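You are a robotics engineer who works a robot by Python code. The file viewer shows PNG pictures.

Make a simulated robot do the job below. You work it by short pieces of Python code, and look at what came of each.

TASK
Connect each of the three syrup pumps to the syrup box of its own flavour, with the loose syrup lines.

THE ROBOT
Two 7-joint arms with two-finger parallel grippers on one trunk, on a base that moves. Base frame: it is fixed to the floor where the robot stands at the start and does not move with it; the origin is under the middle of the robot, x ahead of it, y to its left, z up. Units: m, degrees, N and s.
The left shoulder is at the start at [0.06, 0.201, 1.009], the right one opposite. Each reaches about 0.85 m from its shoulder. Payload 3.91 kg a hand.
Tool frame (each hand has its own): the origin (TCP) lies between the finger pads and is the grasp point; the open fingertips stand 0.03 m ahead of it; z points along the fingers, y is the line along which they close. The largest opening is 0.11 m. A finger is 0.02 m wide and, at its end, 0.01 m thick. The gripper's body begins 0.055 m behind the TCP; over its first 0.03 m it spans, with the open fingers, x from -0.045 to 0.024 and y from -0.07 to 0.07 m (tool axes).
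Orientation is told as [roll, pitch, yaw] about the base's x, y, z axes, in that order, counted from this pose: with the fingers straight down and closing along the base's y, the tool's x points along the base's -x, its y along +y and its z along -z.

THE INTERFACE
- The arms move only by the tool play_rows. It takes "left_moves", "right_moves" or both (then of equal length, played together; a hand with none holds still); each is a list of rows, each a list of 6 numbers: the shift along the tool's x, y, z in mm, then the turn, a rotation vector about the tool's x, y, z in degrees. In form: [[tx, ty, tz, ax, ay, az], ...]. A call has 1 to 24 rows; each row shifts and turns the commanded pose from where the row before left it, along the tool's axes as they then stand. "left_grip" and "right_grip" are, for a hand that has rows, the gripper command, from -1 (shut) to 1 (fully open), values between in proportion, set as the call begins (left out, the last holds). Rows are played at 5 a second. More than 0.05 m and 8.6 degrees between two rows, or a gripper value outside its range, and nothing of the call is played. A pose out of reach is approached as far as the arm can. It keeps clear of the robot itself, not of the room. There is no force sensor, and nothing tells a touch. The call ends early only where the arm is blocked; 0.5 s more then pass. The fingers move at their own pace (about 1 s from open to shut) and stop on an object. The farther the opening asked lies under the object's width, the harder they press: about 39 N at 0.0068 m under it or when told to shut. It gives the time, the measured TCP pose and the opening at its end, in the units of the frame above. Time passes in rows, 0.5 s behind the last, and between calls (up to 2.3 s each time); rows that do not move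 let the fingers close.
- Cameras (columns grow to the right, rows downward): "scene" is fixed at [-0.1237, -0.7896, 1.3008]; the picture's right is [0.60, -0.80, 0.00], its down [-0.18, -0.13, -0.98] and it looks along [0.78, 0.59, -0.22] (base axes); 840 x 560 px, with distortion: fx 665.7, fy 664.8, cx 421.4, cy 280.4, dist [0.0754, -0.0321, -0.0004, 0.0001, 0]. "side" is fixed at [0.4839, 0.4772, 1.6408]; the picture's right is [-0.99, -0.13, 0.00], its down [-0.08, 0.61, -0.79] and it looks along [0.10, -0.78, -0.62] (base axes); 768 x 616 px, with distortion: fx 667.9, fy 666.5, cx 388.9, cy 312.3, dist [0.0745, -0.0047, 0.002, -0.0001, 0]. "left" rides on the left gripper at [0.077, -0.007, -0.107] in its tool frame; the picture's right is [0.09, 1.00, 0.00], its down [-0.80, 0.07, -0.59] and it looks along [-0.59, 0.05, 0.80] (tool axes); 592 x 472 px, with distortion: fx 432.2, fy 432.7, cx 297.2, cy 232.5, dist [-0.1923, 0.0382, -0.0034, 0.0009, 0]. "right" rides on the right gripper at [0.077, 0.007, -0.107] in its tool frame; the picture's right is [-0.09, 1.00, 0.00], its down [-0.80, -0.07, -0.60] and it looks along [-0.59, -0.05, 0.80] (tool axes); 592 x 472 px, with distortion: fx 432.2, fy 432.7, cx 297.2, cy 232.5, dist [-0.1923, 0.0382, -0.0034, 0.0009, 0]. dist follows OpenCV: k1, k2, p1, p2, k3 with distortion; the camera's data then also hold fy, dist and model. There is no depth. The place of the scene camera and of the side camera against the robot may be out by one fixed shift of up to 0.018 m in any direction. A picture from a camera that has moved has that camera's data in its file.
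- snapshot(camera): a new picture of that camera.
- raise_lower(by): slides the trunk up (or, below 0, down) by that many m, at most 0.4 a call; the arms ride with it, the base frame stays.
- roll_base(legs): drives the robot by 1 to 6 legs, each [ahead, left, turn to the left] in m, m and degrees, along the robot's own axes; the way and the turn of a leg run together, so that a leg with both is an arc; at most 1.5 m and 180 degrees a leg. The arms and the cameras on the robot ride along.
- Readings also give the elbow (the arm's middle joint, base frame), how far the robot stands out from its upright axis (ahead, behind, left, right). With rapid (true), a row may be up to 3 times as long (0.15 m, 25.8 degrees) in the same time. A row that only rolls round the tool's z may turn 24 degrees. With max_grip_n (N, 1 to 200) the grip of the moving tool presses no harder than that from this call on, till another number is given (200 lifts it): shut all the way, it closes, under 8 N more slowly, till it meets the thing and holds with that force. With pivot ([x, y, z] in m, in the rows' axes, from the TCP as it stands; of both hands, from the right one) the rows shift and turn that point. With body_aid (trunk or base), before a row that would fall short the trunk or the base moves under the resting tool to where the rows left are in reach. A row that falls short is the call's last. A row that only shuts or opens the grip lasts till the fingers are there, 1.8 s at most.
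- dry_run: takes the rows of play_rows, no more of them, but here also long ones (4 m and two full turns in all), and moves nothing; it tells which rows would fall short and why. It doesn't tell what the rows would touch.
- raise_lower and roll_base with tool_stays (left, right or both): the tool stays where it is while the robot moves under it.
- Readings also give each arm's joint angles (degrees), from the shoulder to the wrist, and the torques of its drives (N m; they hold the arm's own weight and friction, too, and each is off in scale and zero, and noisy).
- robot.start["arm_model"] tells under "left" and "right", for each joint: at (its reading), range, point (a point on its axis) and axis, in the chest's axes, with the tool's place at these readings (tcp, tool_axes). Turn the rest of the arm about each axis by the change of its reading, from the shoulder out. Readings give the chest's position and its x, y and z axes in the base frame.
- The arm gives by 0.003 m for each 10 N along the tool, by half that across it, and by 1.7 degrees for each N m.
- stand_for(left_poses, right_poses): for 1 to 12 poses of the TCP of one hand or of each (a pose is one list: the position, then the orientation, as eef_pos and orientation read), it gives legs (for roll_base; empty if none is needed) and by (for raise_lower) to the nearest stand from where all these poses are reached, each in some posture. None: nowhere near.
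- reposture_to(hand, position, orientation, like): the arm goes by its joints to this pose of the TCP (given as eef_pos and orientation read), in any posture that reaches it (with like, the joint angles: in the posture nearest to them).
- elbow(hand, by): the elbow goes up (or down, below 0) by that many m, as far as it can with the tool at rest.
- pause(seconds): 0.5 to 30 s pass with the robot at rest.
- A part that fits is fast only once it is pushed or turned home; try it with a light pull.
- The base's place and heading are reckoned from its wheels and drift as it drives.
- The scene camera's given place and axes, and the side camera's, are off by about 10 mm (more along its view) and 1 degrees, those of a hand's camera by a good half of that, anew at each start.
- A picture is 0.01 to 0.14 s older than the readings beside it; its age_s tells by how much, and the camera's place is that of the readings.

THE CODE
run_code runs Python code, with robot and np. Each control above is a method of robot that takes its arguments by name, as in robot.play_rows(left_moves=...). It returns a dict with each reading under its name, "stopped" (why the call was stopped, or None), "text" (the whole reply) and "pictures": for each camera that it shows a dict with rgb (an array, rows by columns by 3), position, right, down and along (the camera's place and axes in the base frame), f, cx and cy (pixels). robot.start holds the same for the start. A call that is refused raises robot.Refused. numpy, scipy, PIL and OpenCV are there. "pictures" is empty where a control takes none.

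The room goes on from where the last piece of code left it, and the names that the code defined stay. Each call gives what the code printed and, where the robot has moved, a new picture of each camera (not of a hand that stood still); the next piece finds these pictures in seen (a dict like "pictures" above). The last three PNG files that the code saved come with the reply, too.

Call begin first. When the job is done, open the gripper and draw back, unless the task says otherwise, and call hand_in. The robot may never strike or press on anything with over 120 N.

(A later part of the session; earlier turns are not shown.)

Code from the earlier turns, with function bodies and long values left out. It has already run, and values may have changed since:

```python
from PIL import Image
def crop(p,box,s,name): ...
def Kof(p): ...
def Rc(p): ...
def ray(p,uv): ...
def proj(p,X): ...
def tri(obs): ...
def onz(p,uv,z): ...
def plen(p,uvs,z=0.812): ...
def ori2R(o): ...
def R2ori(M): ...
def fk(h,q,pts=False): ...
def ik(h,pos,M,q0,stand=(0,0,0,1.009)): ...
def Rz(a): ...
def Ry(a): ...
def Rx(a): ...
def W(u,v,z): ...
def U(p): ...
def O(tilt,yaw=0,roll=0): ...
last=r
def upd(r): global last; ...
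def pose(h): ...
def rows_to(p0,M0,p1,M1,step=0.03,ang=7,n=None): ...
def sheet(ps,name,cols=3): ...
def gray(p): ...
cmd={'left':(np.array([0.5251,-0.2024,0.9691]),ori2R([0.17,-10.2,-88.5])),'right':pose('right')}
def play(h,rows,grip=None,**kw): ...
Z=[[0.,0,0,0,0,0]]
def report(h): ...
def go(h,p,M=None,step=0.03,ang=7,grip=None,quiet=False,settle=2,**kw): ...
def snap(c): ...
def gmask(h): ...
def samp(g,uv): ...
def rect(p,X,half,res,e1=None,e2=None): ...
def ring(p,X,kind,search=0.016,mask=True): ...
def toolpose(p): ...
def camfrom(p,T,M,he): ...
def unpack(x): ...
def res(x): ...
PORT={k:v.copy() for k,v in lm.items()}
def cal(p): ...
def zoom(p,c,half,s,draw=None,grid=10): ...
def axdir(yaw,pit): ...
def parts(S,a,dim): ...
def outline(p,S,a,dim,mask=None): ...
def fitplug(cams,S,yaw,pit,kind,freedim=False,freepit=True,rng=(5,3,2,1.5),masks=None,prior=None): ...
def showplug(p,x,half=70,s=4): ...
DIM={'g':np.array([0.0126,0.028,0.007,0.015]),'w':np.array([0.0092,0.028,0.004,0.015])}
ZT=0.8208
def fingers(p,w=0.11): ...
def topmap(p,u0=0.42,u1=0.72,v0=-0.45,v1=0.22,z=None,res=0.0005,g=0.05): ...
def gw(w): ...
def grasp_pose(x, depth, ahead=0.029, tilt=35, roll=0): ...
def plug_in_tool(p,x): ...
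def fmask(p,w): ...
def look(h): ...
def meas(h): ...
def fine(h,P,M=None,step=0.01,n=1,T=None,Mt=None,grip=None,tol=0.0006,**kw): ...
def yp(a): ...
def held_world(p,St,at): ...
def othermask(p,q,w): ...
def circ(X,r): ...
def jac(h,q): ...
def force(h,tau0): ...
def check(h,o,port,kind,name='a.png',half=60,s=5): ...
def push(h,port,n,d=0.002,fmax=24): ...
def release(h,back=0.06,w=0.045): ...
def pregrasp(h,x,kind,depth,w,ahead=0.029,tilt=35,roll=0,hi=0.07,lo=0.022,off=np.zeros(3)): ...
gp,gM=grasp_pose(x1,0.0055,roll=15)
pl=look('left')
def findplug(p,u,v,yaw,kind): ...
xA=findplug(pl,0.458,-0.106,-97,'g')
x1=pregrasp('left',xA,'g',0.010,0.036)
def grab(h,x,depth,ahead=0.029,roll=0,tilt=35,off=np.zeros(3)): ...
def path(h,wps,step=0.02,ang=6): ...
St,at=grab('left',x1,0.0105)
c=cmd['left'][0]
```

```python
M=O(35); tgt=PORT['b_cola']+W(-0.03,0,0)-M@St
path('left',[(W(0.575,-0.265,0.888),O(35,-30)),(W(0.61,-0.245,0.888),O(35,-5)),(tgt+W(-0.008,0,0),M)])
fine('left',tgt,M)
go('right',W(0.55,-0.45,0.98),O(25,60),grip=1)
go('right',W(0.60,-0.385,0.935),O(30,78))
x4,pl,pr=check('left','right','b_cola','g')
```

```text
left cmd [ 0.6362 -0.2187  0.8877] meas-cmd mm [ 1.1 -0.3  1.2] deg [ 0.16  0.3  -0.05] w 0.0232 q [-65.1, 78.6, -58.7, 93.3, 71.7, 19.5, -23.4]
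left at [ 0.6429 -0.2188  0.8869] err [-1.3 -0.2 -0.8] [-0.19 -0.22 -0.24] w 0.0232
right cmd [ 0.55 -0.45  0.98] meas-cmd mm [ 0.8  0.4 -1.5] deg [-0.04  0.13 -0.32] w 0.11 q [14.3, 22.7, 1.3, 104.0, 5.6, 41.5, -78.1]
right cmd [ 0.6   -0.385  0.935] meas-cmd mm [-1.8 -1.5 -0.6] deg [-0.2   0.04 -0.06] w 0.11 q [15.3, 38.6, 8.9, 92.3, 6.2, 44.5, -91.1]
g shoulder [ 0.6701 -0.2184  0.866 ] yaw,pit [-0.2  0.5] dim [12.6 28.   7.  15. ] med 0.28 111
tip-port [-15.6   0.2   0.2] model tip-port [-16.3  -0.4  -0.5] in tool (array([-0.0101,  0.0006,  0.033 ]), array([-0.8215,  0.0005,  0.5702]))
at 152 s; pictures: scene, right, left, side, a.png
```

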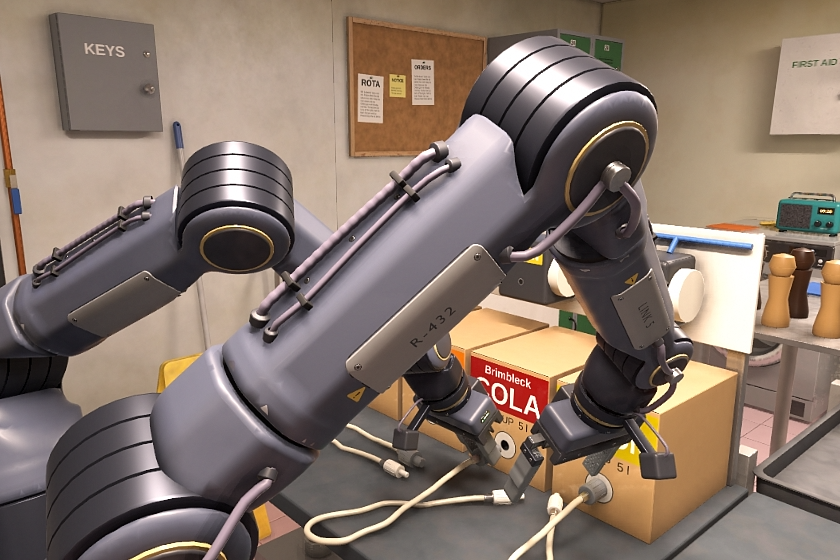

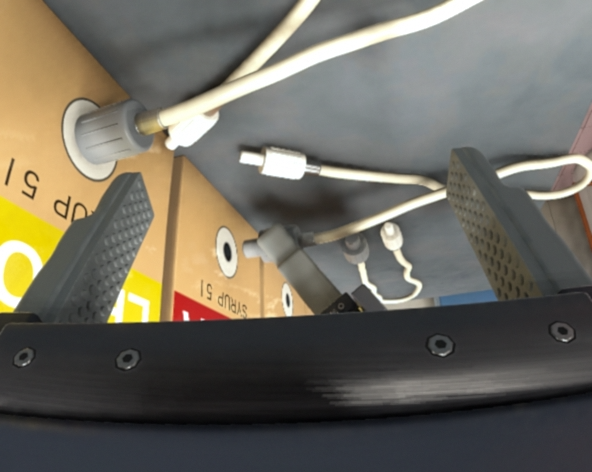

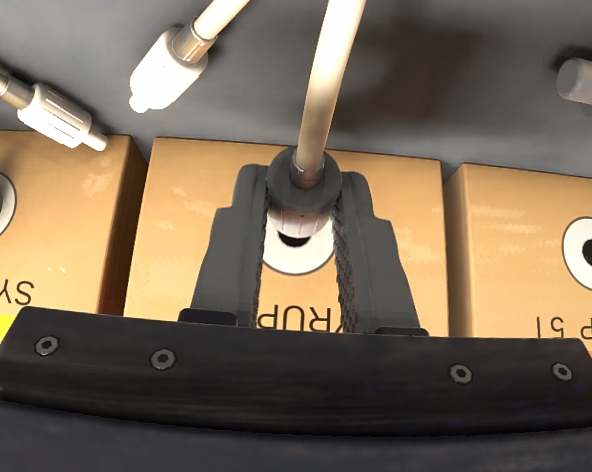

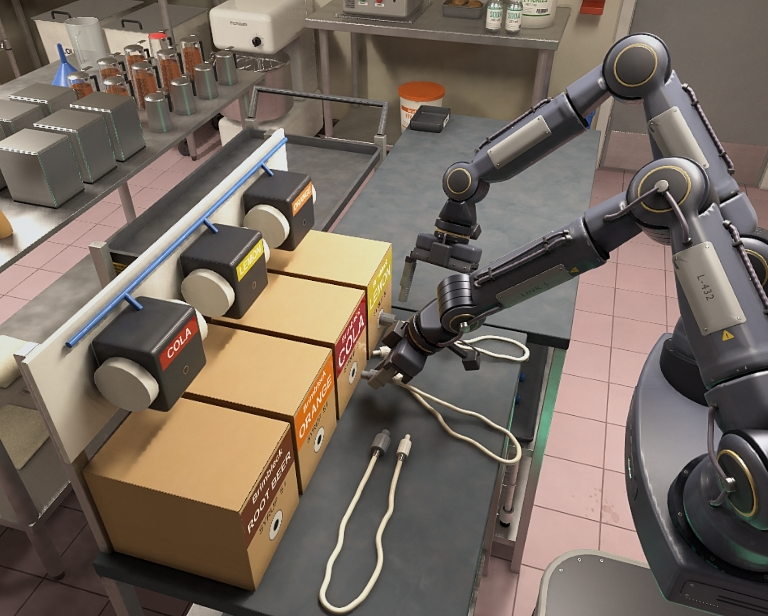

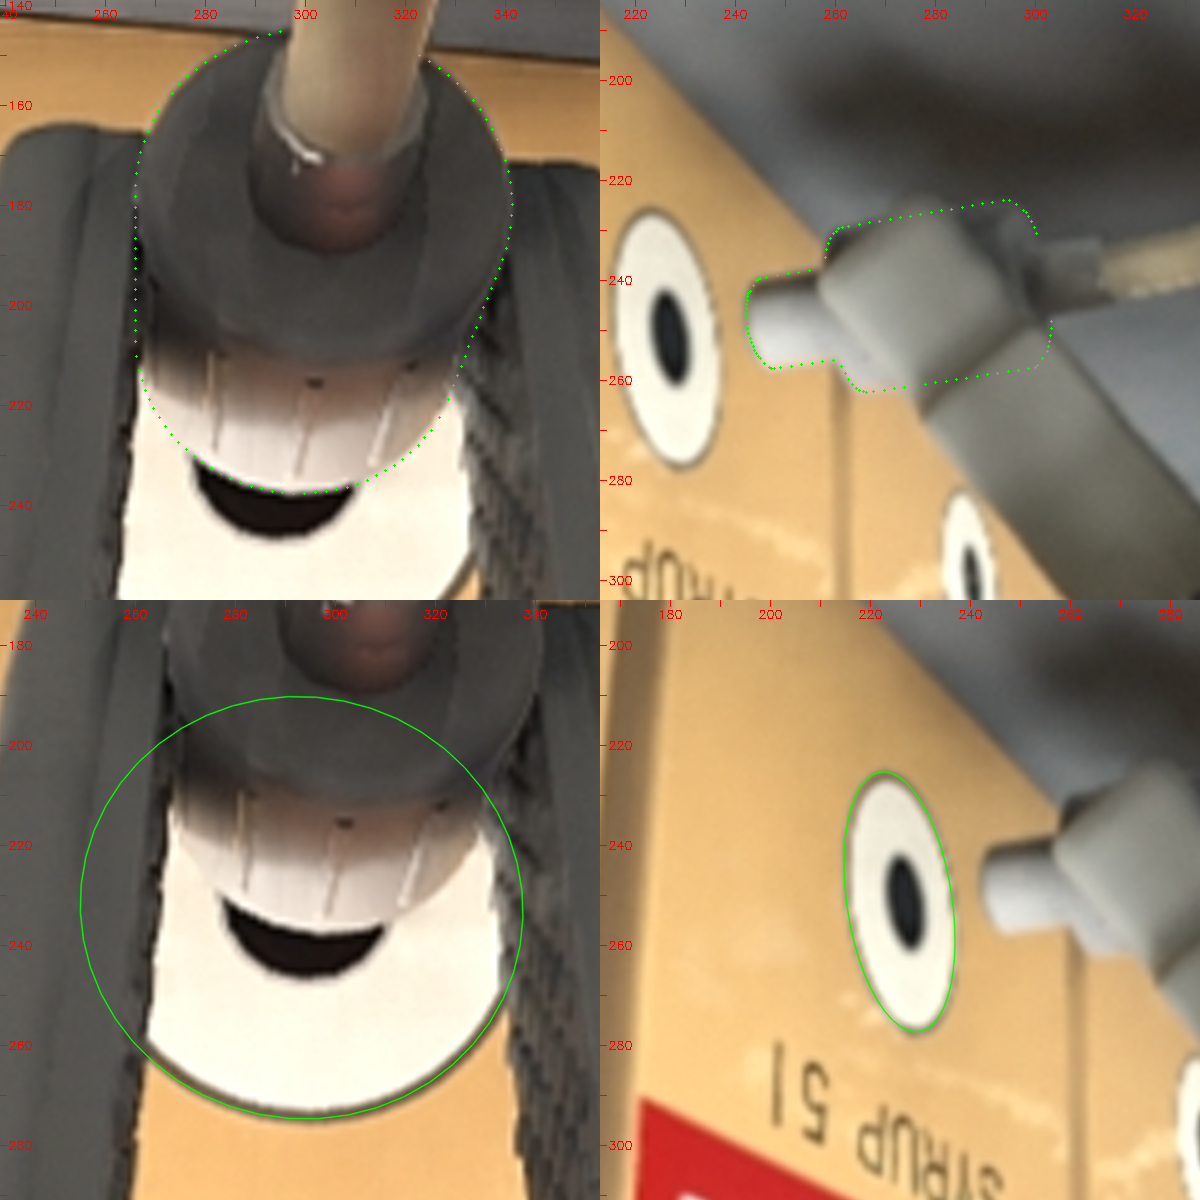

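```python
St,at=plug_in_tool(pl,x4)
go('left',cmd['left'][0]+W(0.013,0,0),step=0.005)
x4,pl,pr=check('left','right','b_cola','g')
e=U(x4[:3]+0.015*axdir(x4[3],x4[4])-PORT['b_cola'])
if np.hypot(e[1],e[2])<0.0015:
    go('left',cmd['left'][0]+W(0.0005,-e[1]*0.8,-e[2]*0.8),step=0.005)
    tau0=np.array(last['left_joint torques'])
    push('left','b_cola',12,0.002,fmax=28)
    x4,pl,pr=check('left','right','b_cola','g','b.png')
```

```text
left cmd [ 0.6569 -0.2191  0.8865] meas-cmd mm [-1.5 -0.9  0.5] deg [-0.14 -0.06 -0.22] w 0.0232 q [-63.3, 81.3, -60.8, 89.2, 73.0, 22.0, -23.0]
g shoulder [ 0.6861 -0.2187  0.8656] yaw,pit [-0.8  3. ] dim [12.6 28.   7.  15. ] med 0.27 87
tip-port [ 0.3 -0.3  0.5] model tip-port [-2.  -0.   0.4] in tool (array([-0.0117,  0.0005,  0.0348]), array([-0.8455, -0.0122,  0.5339]))
left cmd [ 0.6574 -0.2188  0.8861] meas-cmd mm [0.1 0.5 1.1] deg [-0.14  0.04 -0.42] w 0.0232 q [-63.2, 81.3, -60.8, 89.0, 72.8, 22.1, -22.9]
cmd u 0.6594 shoulder-port [-14.7   1.1  -0.3] F [0.2 0.1 0.8]
cmd u 0.6614 shoulder-port [-12.9  -0.   -0.1] F [ 0.9  0.2 -0.3]
cmd u 0.6634 shoulder-port [-12.4   0.5  -0.3] F [1.6 0.  0.7]
cmd u 0.6654 shoulder-port [-10.9   0.3  -1. ] F [ 3.6 -0.4  1. ]
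cmd u 0.6674 shoulder-port [-8.7 -0.  -0.4] F [ 2.9 -0.5  2. ]
cmd u 0.6694 shoulder-port [-7.5 -0.3 -0.9] F [ 3.9 -1.1  1.7]
cmd u 0.6714 shoulder-port [-6.4  0.4 -0.2] F [ 7.9 -1.  -1.2]
cmd u 0.6734 shoulder-port [-5.1 -0.4 -1. ] F [10.5 -1.4 -2.1]
cmd u 0.6754 shoulder-port [-3.4  1.7  0.2] F [14.5 -1.5  0.2]
cmd u 0.6774 shoulder-port [-2.1 -1.4  0.4] F [13.1 -2.3 -0.5]
cmd u 0.6794 shoulder-port [ 0.   0.8 -0.5] F [12.6 -0.9 -1.2]
cmd u 0.6814 shoulder-port [-0.   0.6 -0.5] F [16.4 -2.  -2.1]
g shoulder [ 0.7011 -0.2185  0.8654] yaw,pit [-0.4 -0. ] dim [12.6 28.   7.  15. ] med 0.22 60
tip-port [15.3  0.1 -0.4] model tip-port [15.2  0.2 -0.5] in tool (array([-0.0101,  0.0007,  0.0331]), array([-0.8251, -0.0069,  0.5649]))
at 162 s; pictures: scene, left, side, a.png, b.png
```

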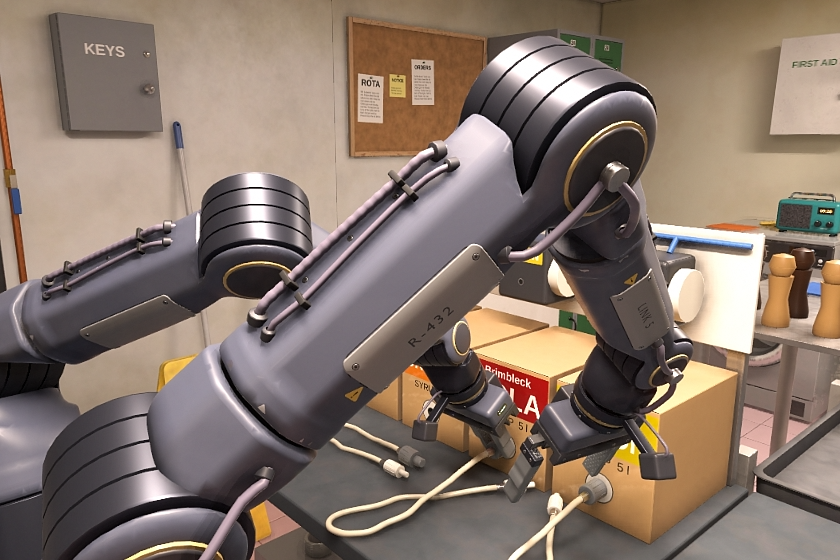

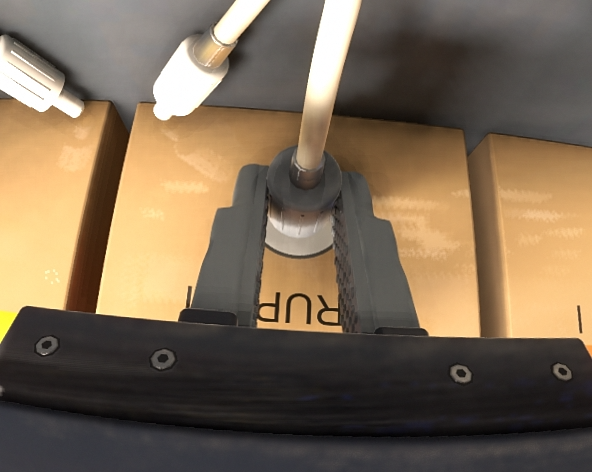

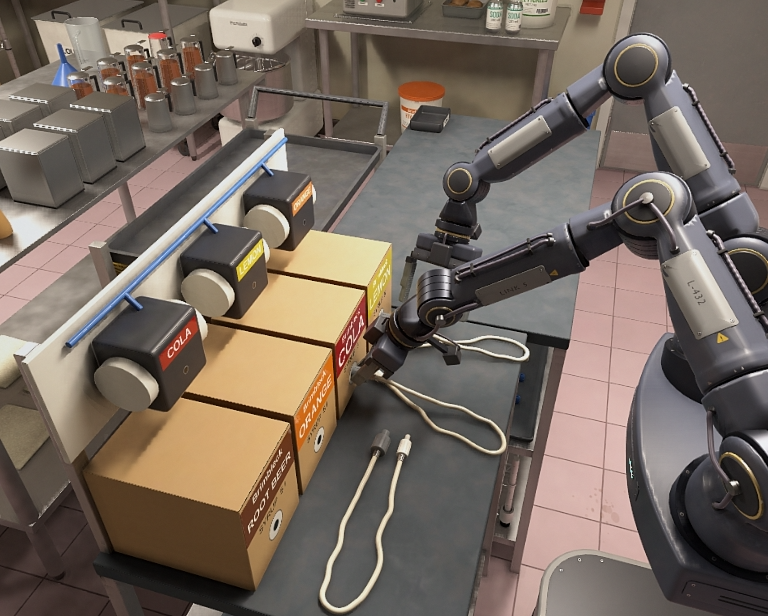

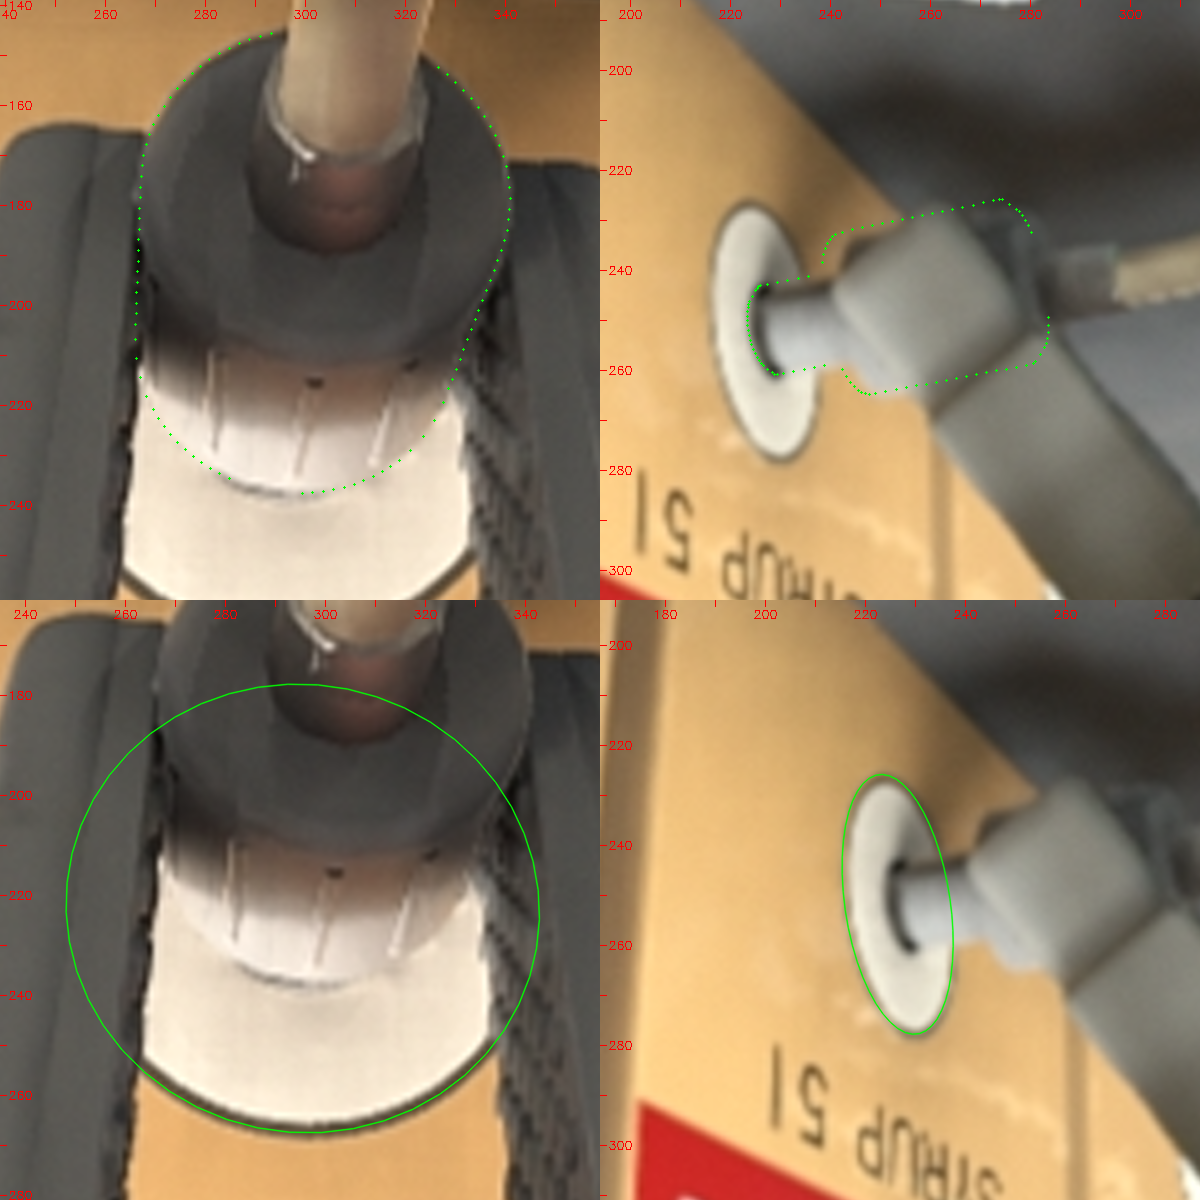

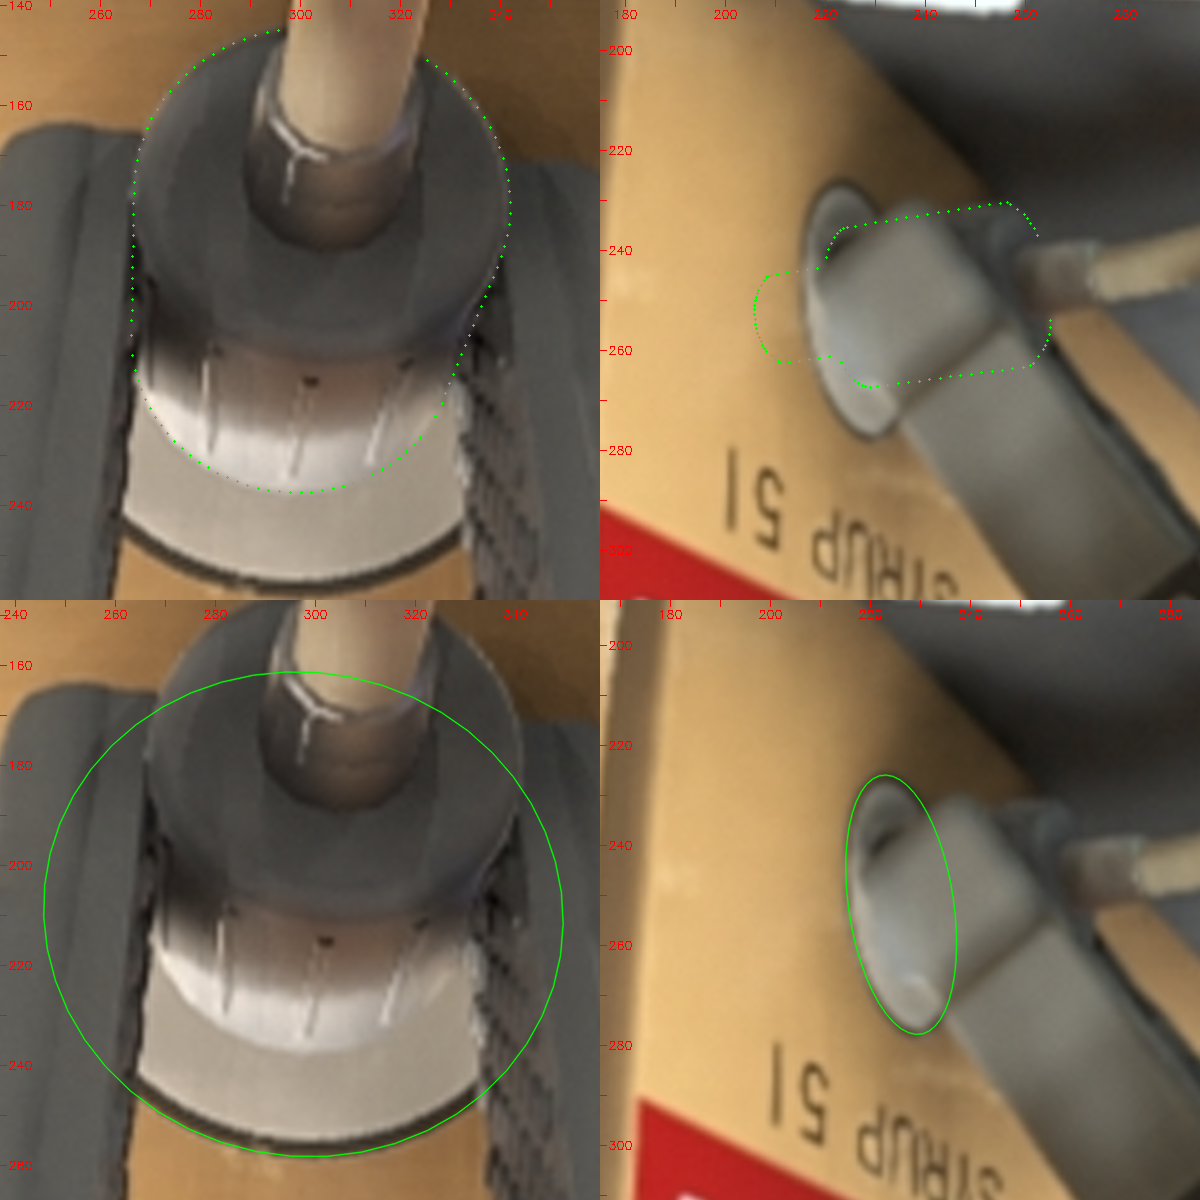

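```python
push('left','b_cola',3,0.0015,fmax=26)
def pulltest(h,port,fp=-9):
    for i in range(12):
        go(h,cmd[h][0]+W(-0.002,0,0),step=0.002,settle=1,quiet=True); T,M=pose(h); F=force(h,tau0); e=U(T+M@St-PORT[port])*1000
        print('cmd u %.4f'%U(cmd[h][0])[0],'shoulder-port',e.round(1),'F',F)
        if F[0]<fp or e[0]<-3: break
pulltest('left','b_cola',-8)
x4,pl,pr=check('left','right','b_cola','g','b.png')
```

```text
cmd u 0.6829 shoulder-port [ 0.   0.7 -0.6] F [19.3 -2.5 -1.9]
cmd u 0.6844 shoulder-port [ 0.   0.7 -0.6] F [24.1 -1.7 -1.9]
cmd u 0.6859 shoulder-port [ 0.   0.6 -0.6] F [27.3 -1.4 -2. ]
cmd u 0.6839 shoulder-port [ 0.1  0.6 -0.6] F [20.3 -2.4 -0.7]
cmd u 0.6819 shoulder-port [ 0.2  0.7 -0.5] F [18.5 -2.6 -1.9]
cmd u 0.6799 shoulder-port [ 0.1  0.6 -0.6] F [14.5 -1.  -0.4]
cmd u 0.6779 shoulder-port [ 0.   0.8 -0.5] F [10.4 -0.4  0.8]
cmd u 0.6759 shoulder-port [ 0.1  0.7 -0.5] F [ 3.2 -0.5  0.7]
cmd u 0.6739 shoulder-port [ 0.2  0.7 -0.4] F [-0.5 -0.6  0.5]
cmd u 0.6719 shoulder-port [ 0.   0.7 -0.5] F [-6.9  0.5  0.7]
cmd u 0.6699 shoulder-port [0.4 0.2 0.1] F [-13.6   0.8   1.6]
g shoulder [ 0.6994 -0.2183  0.8661] yaw,pit [-1.2 -1.3] dim [12.6 28.   7.  15. ] med 0.2 62
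tip-port [13.6  0.  -0.1] model tip-port [15.6  0.6  0.4] in tool (array([-0.0086,  0.0004,  0.0317]), array([-0.7972, -0.0207,  0.6033]))
at 170 s; pictures: scene, side, b.png
```

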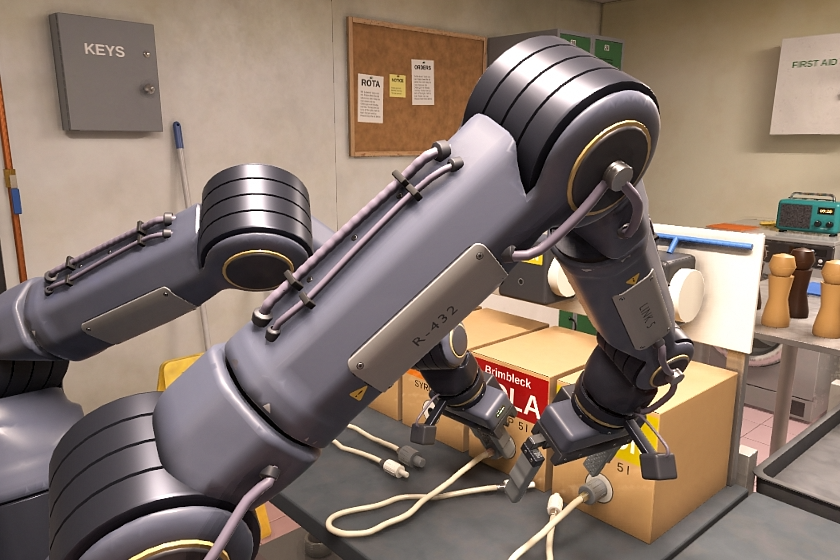

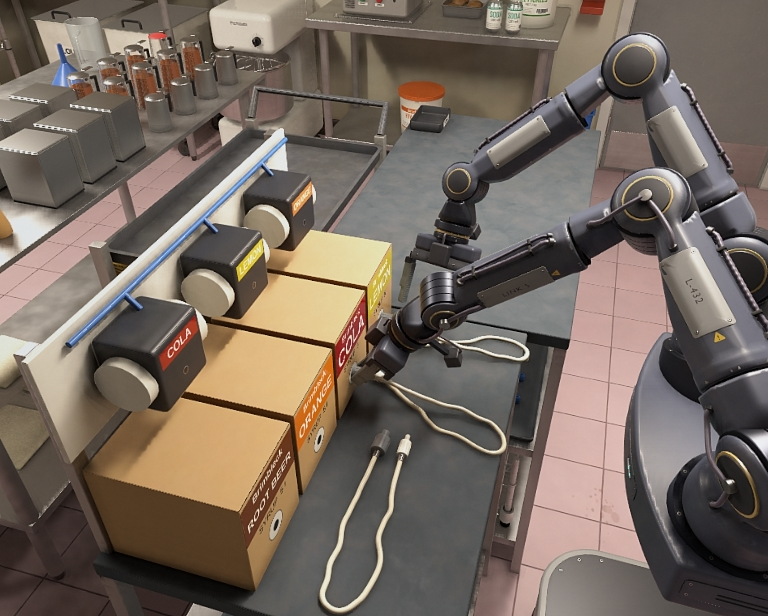

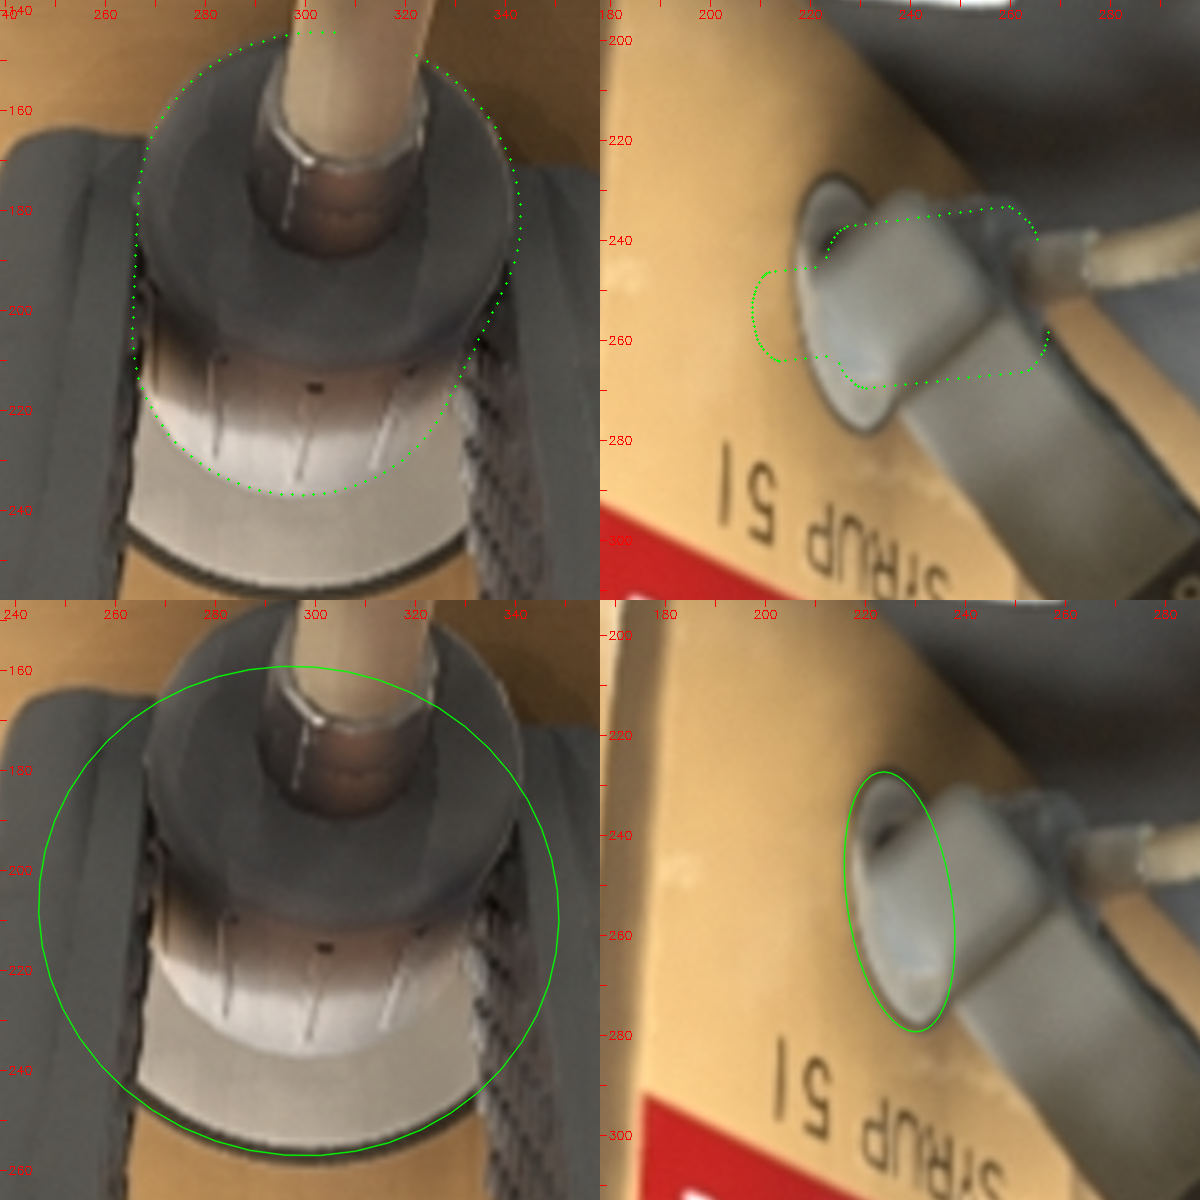

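```python
push('left','b_cola',1,0.005)
go('right',W(0.55,-0.45,1.02),O(20,60))
release('left')
go('left',W(0.57,-0.10,0.99),O(20,-45))
go('left',W(0.57,-0.04,1.0),O(10,-85),grip=1)
pl=look('left'); pr=look('right')
sheet([topmap(pl,0.36,0.72,-0.5,0.2),topmap(pr,0.36,0.72,-0.5,0.2)],'a.png',1)
xB=findplug(pl,0.619,-0.12,-90,'g')
```

```text
cmd u 0.6749 shoulder-port [0.3 0.1 0.2] F [-0.9 -0.7  1.2]
right cmd [ 0.55 -0.45  1.02] meas-cmd mm [ 1.  -1.1  0.3] deg [-0.18 -0.11 -0.33] w 0.11 q [7.8, 19.3, -1.2, 100.4, -1.3, 49.5, -68.7]
left cmd [ 0.6403 -0.2188  0.9351] meas-cmd mm [-0.2 -0.5 -0.8] deg [ 0.19  0.14 -0.09] w 0.0452 q [-68.8, 77.2, -65.9, 92.5, 67.2, 26.9, -18.2]
left cmd [ 0.57 -0.1   0.99] meas-cmd mm [ 0.3  0.1 -0.8] deg [-0.08 -0.21 -0.33] w 0.0452 q [-54.2, 46.6, -61.0, 102.3, 48.4, 45.8, -74.1]
left cmd [ 0.57 -0.04  1.  ] meas-cmd mm [ 0.5 -0.4  0.9] deg [-0.02  0.2  -0.29] w 0.1098 q [-42.6, 44.9, -56.2, 90.9, 29.7, 62.2, -104.4]
g shoulder [ 0.6161 -0.1215  0.8333] yaw,pit [-91.9   0. ] dim [12.6 28.   7.  15. ] med 0.26 90
at 178 s; pictures: scene, right, left, side, a.png
```

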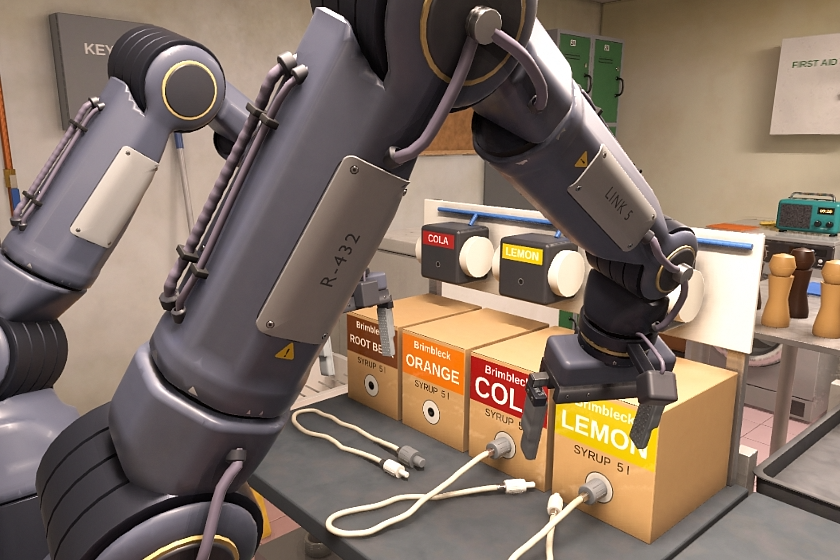

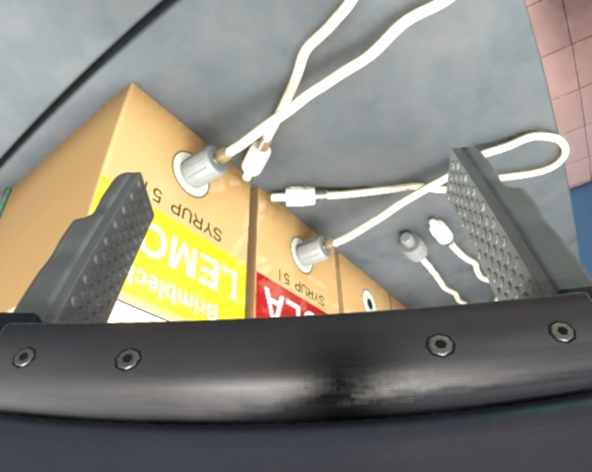

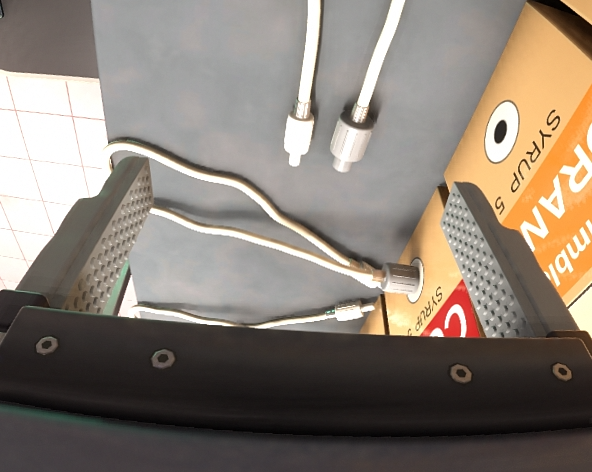

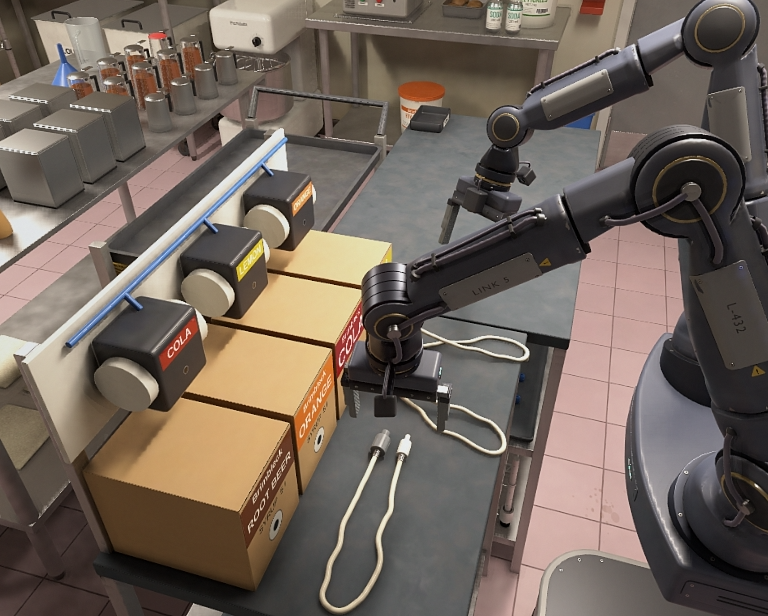

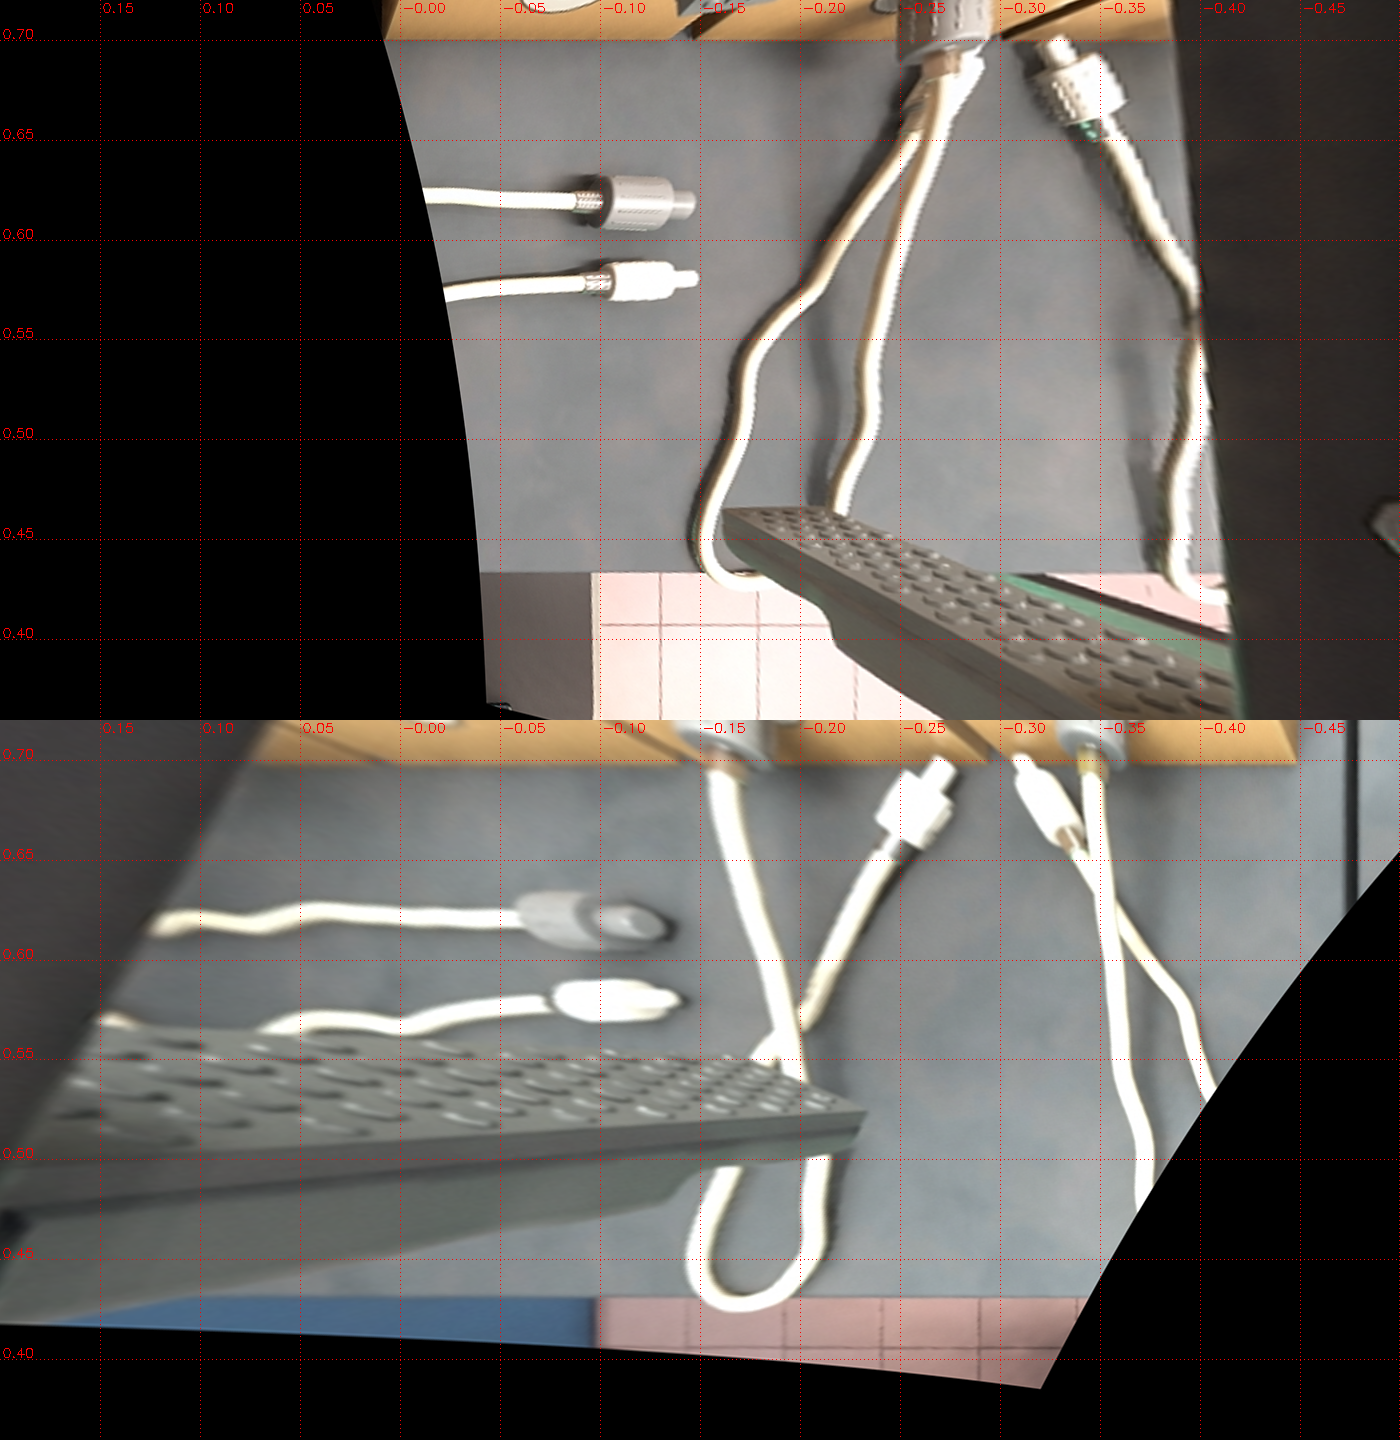

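```python
x1=pregrasp('left',xB,'g',0.010,0.032,ahead=0.030)
x1[:3]=(x1[:3]*2+xB[:3])/3
St,at=grab('left',x1,0.0105,ahead=0.030)
c=cmd['left'][0]
path('left',[(c+W(-0.008,0,0.03),O(35,-88)),(W(0.585,-0.07,0.89),O(35,-60)),(W(0.58,-0.04,0.89),O(35,-28))])
```

```text
left cmd [ 0.6171 -0.0915  0.9236] meas-cmd mm [0.1 1.2 1.7] deg [-0.1   0.09 -0.22] w 0.0318 q [-19.5, 54.2, -35.4, 81.4, 49.2, 64.1, -124.4]
left at [ 0.6174 -0.092   0.8748] err [ 0.3 -0.5 -0.8] [-0.1   0.08 -0.08] w 0.0318
g shoulder [ 0.6173 -0.1204  0.8333] yaw,pit [-92.6   0. ] dim [12.6 28.   7.  15. ] med 0.45 89
shift [ 1.2  1.1 -0. ] -0.8
left at [ 0.6167 -0.0904  0.86  ] err [-1.6  0.4 -1.1] [ 0.32 -0.24  0.09] w 0.0318
left at [ 0.6174 -0.0916  0.8535] err [-0.9 -0.8  0.4] [-0.01  0.18  0.14] w 0.0318
w 0.023 in tool [-0.0124  0.0006  0.0338] [-0.819  -0.0029  0.5737]
left cmd [ 0.58 -0.04  0.89] meas-cmd mm [-0.6  0.7  1. ] deg [0.31 0.06 0.01] w 0.0232 q [-23.8, 43.3, -33.1, 115.5, 107.2, 19.1, -132.7]
at 187 s; pictures: scene, left, side, a.png
```

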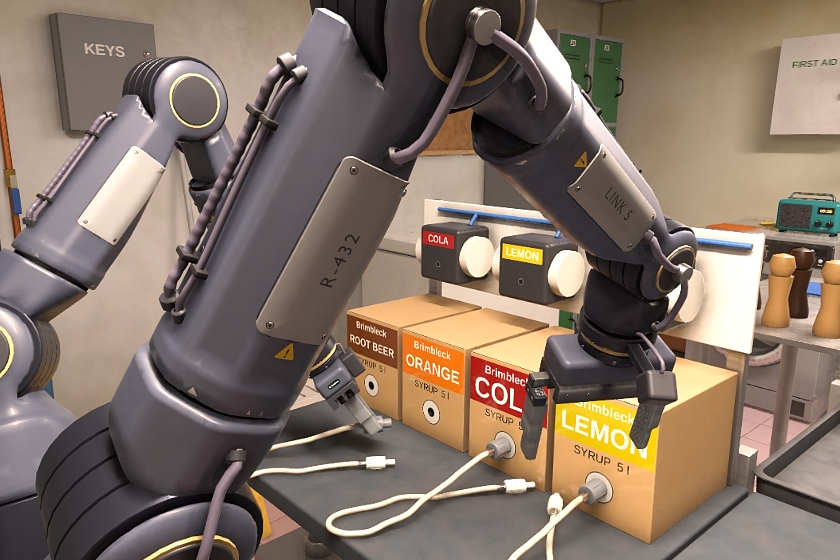

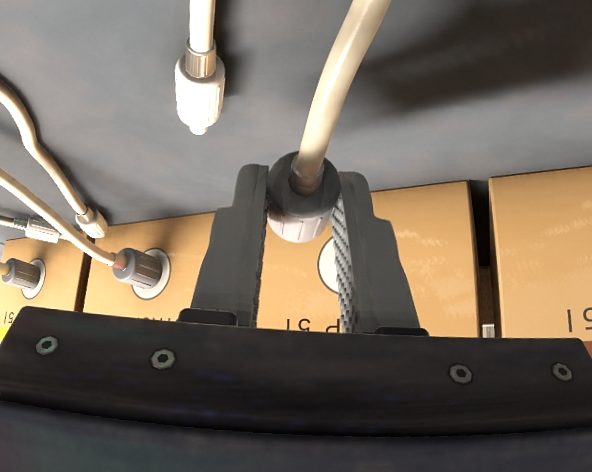

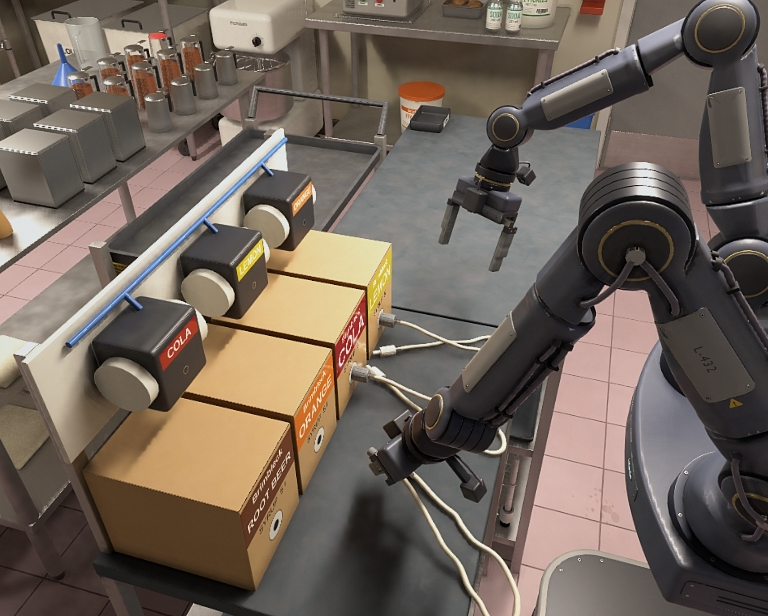

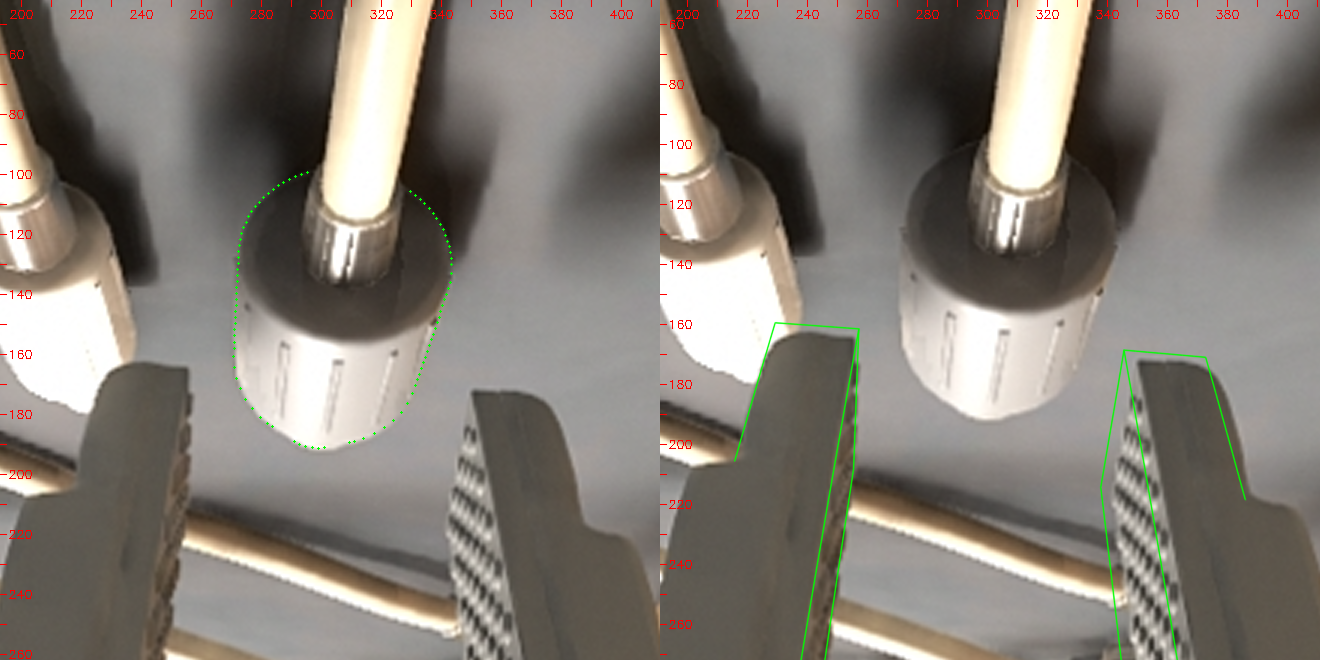

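```python
M=O(35); tgt=PORT['b_orange']+W(-0.03,0,0)-M@St
path('left',[(W(0.605,-0.045,0.89),O(35,0)),(tgt+W(-0.008,0,0),M)])
fine('left',tgt,M)
go('right',W(0.58,-0.33,0.97),O(30,78))
go('right',W(0.60,-0.235,0.935),O(30,78))
x4,pl,pr=check('left','right','b_orange','g')
```

```text
left cmd [ 0.6332 -0.0626  0.8865] meas-cmd mm [-1.2  1.1  1.4] deg [ 0.25  0.1  -0.09] w 0.0231 q [-37.3, 54.4, -39.2, 106.2, 136.6, 5.3, -122.7]
left at [ 0.6439 -0.0632  0.8864] err [ 2.6 -0.7 -0.1] [-0.46  0.13 -0.08] w 0.0231
right cmd [ 0.58 -0.33  0.97] meas-cmd mm [ 3.   1.6 -3.7] deg [-0.18  0.13 -0.21] w 0.11 q [7.9, 34.6, 9.8, 96.8, 5.2, 42.7, -81.9]
right cmd [ 0.6   -0.235  0.935] meas-cmd mm [-1.2 -1.8  0.3] deg [-0.26  0.23 -0.26] w 0.11 q [-3.0, 44.7, 8.5, 92.8, 3.4, 35.2, -72.0]
g shoulder [ 0.671  -0.0624  0.8662] yaw,pit [-0.2 -1.8] dim [12.6 28.   7.  15. ] med 0.26 101
tip-port [-14.8   0.1  -0.2] model tip-port [-12.5  -0.4  -0.7] in tool (array([-0.0111,  0.0005,  0.0317]), array([-0.8019, -0.0014,  0.5975]))
at 193 s; pictures: scene, right, left, side, a.png
```

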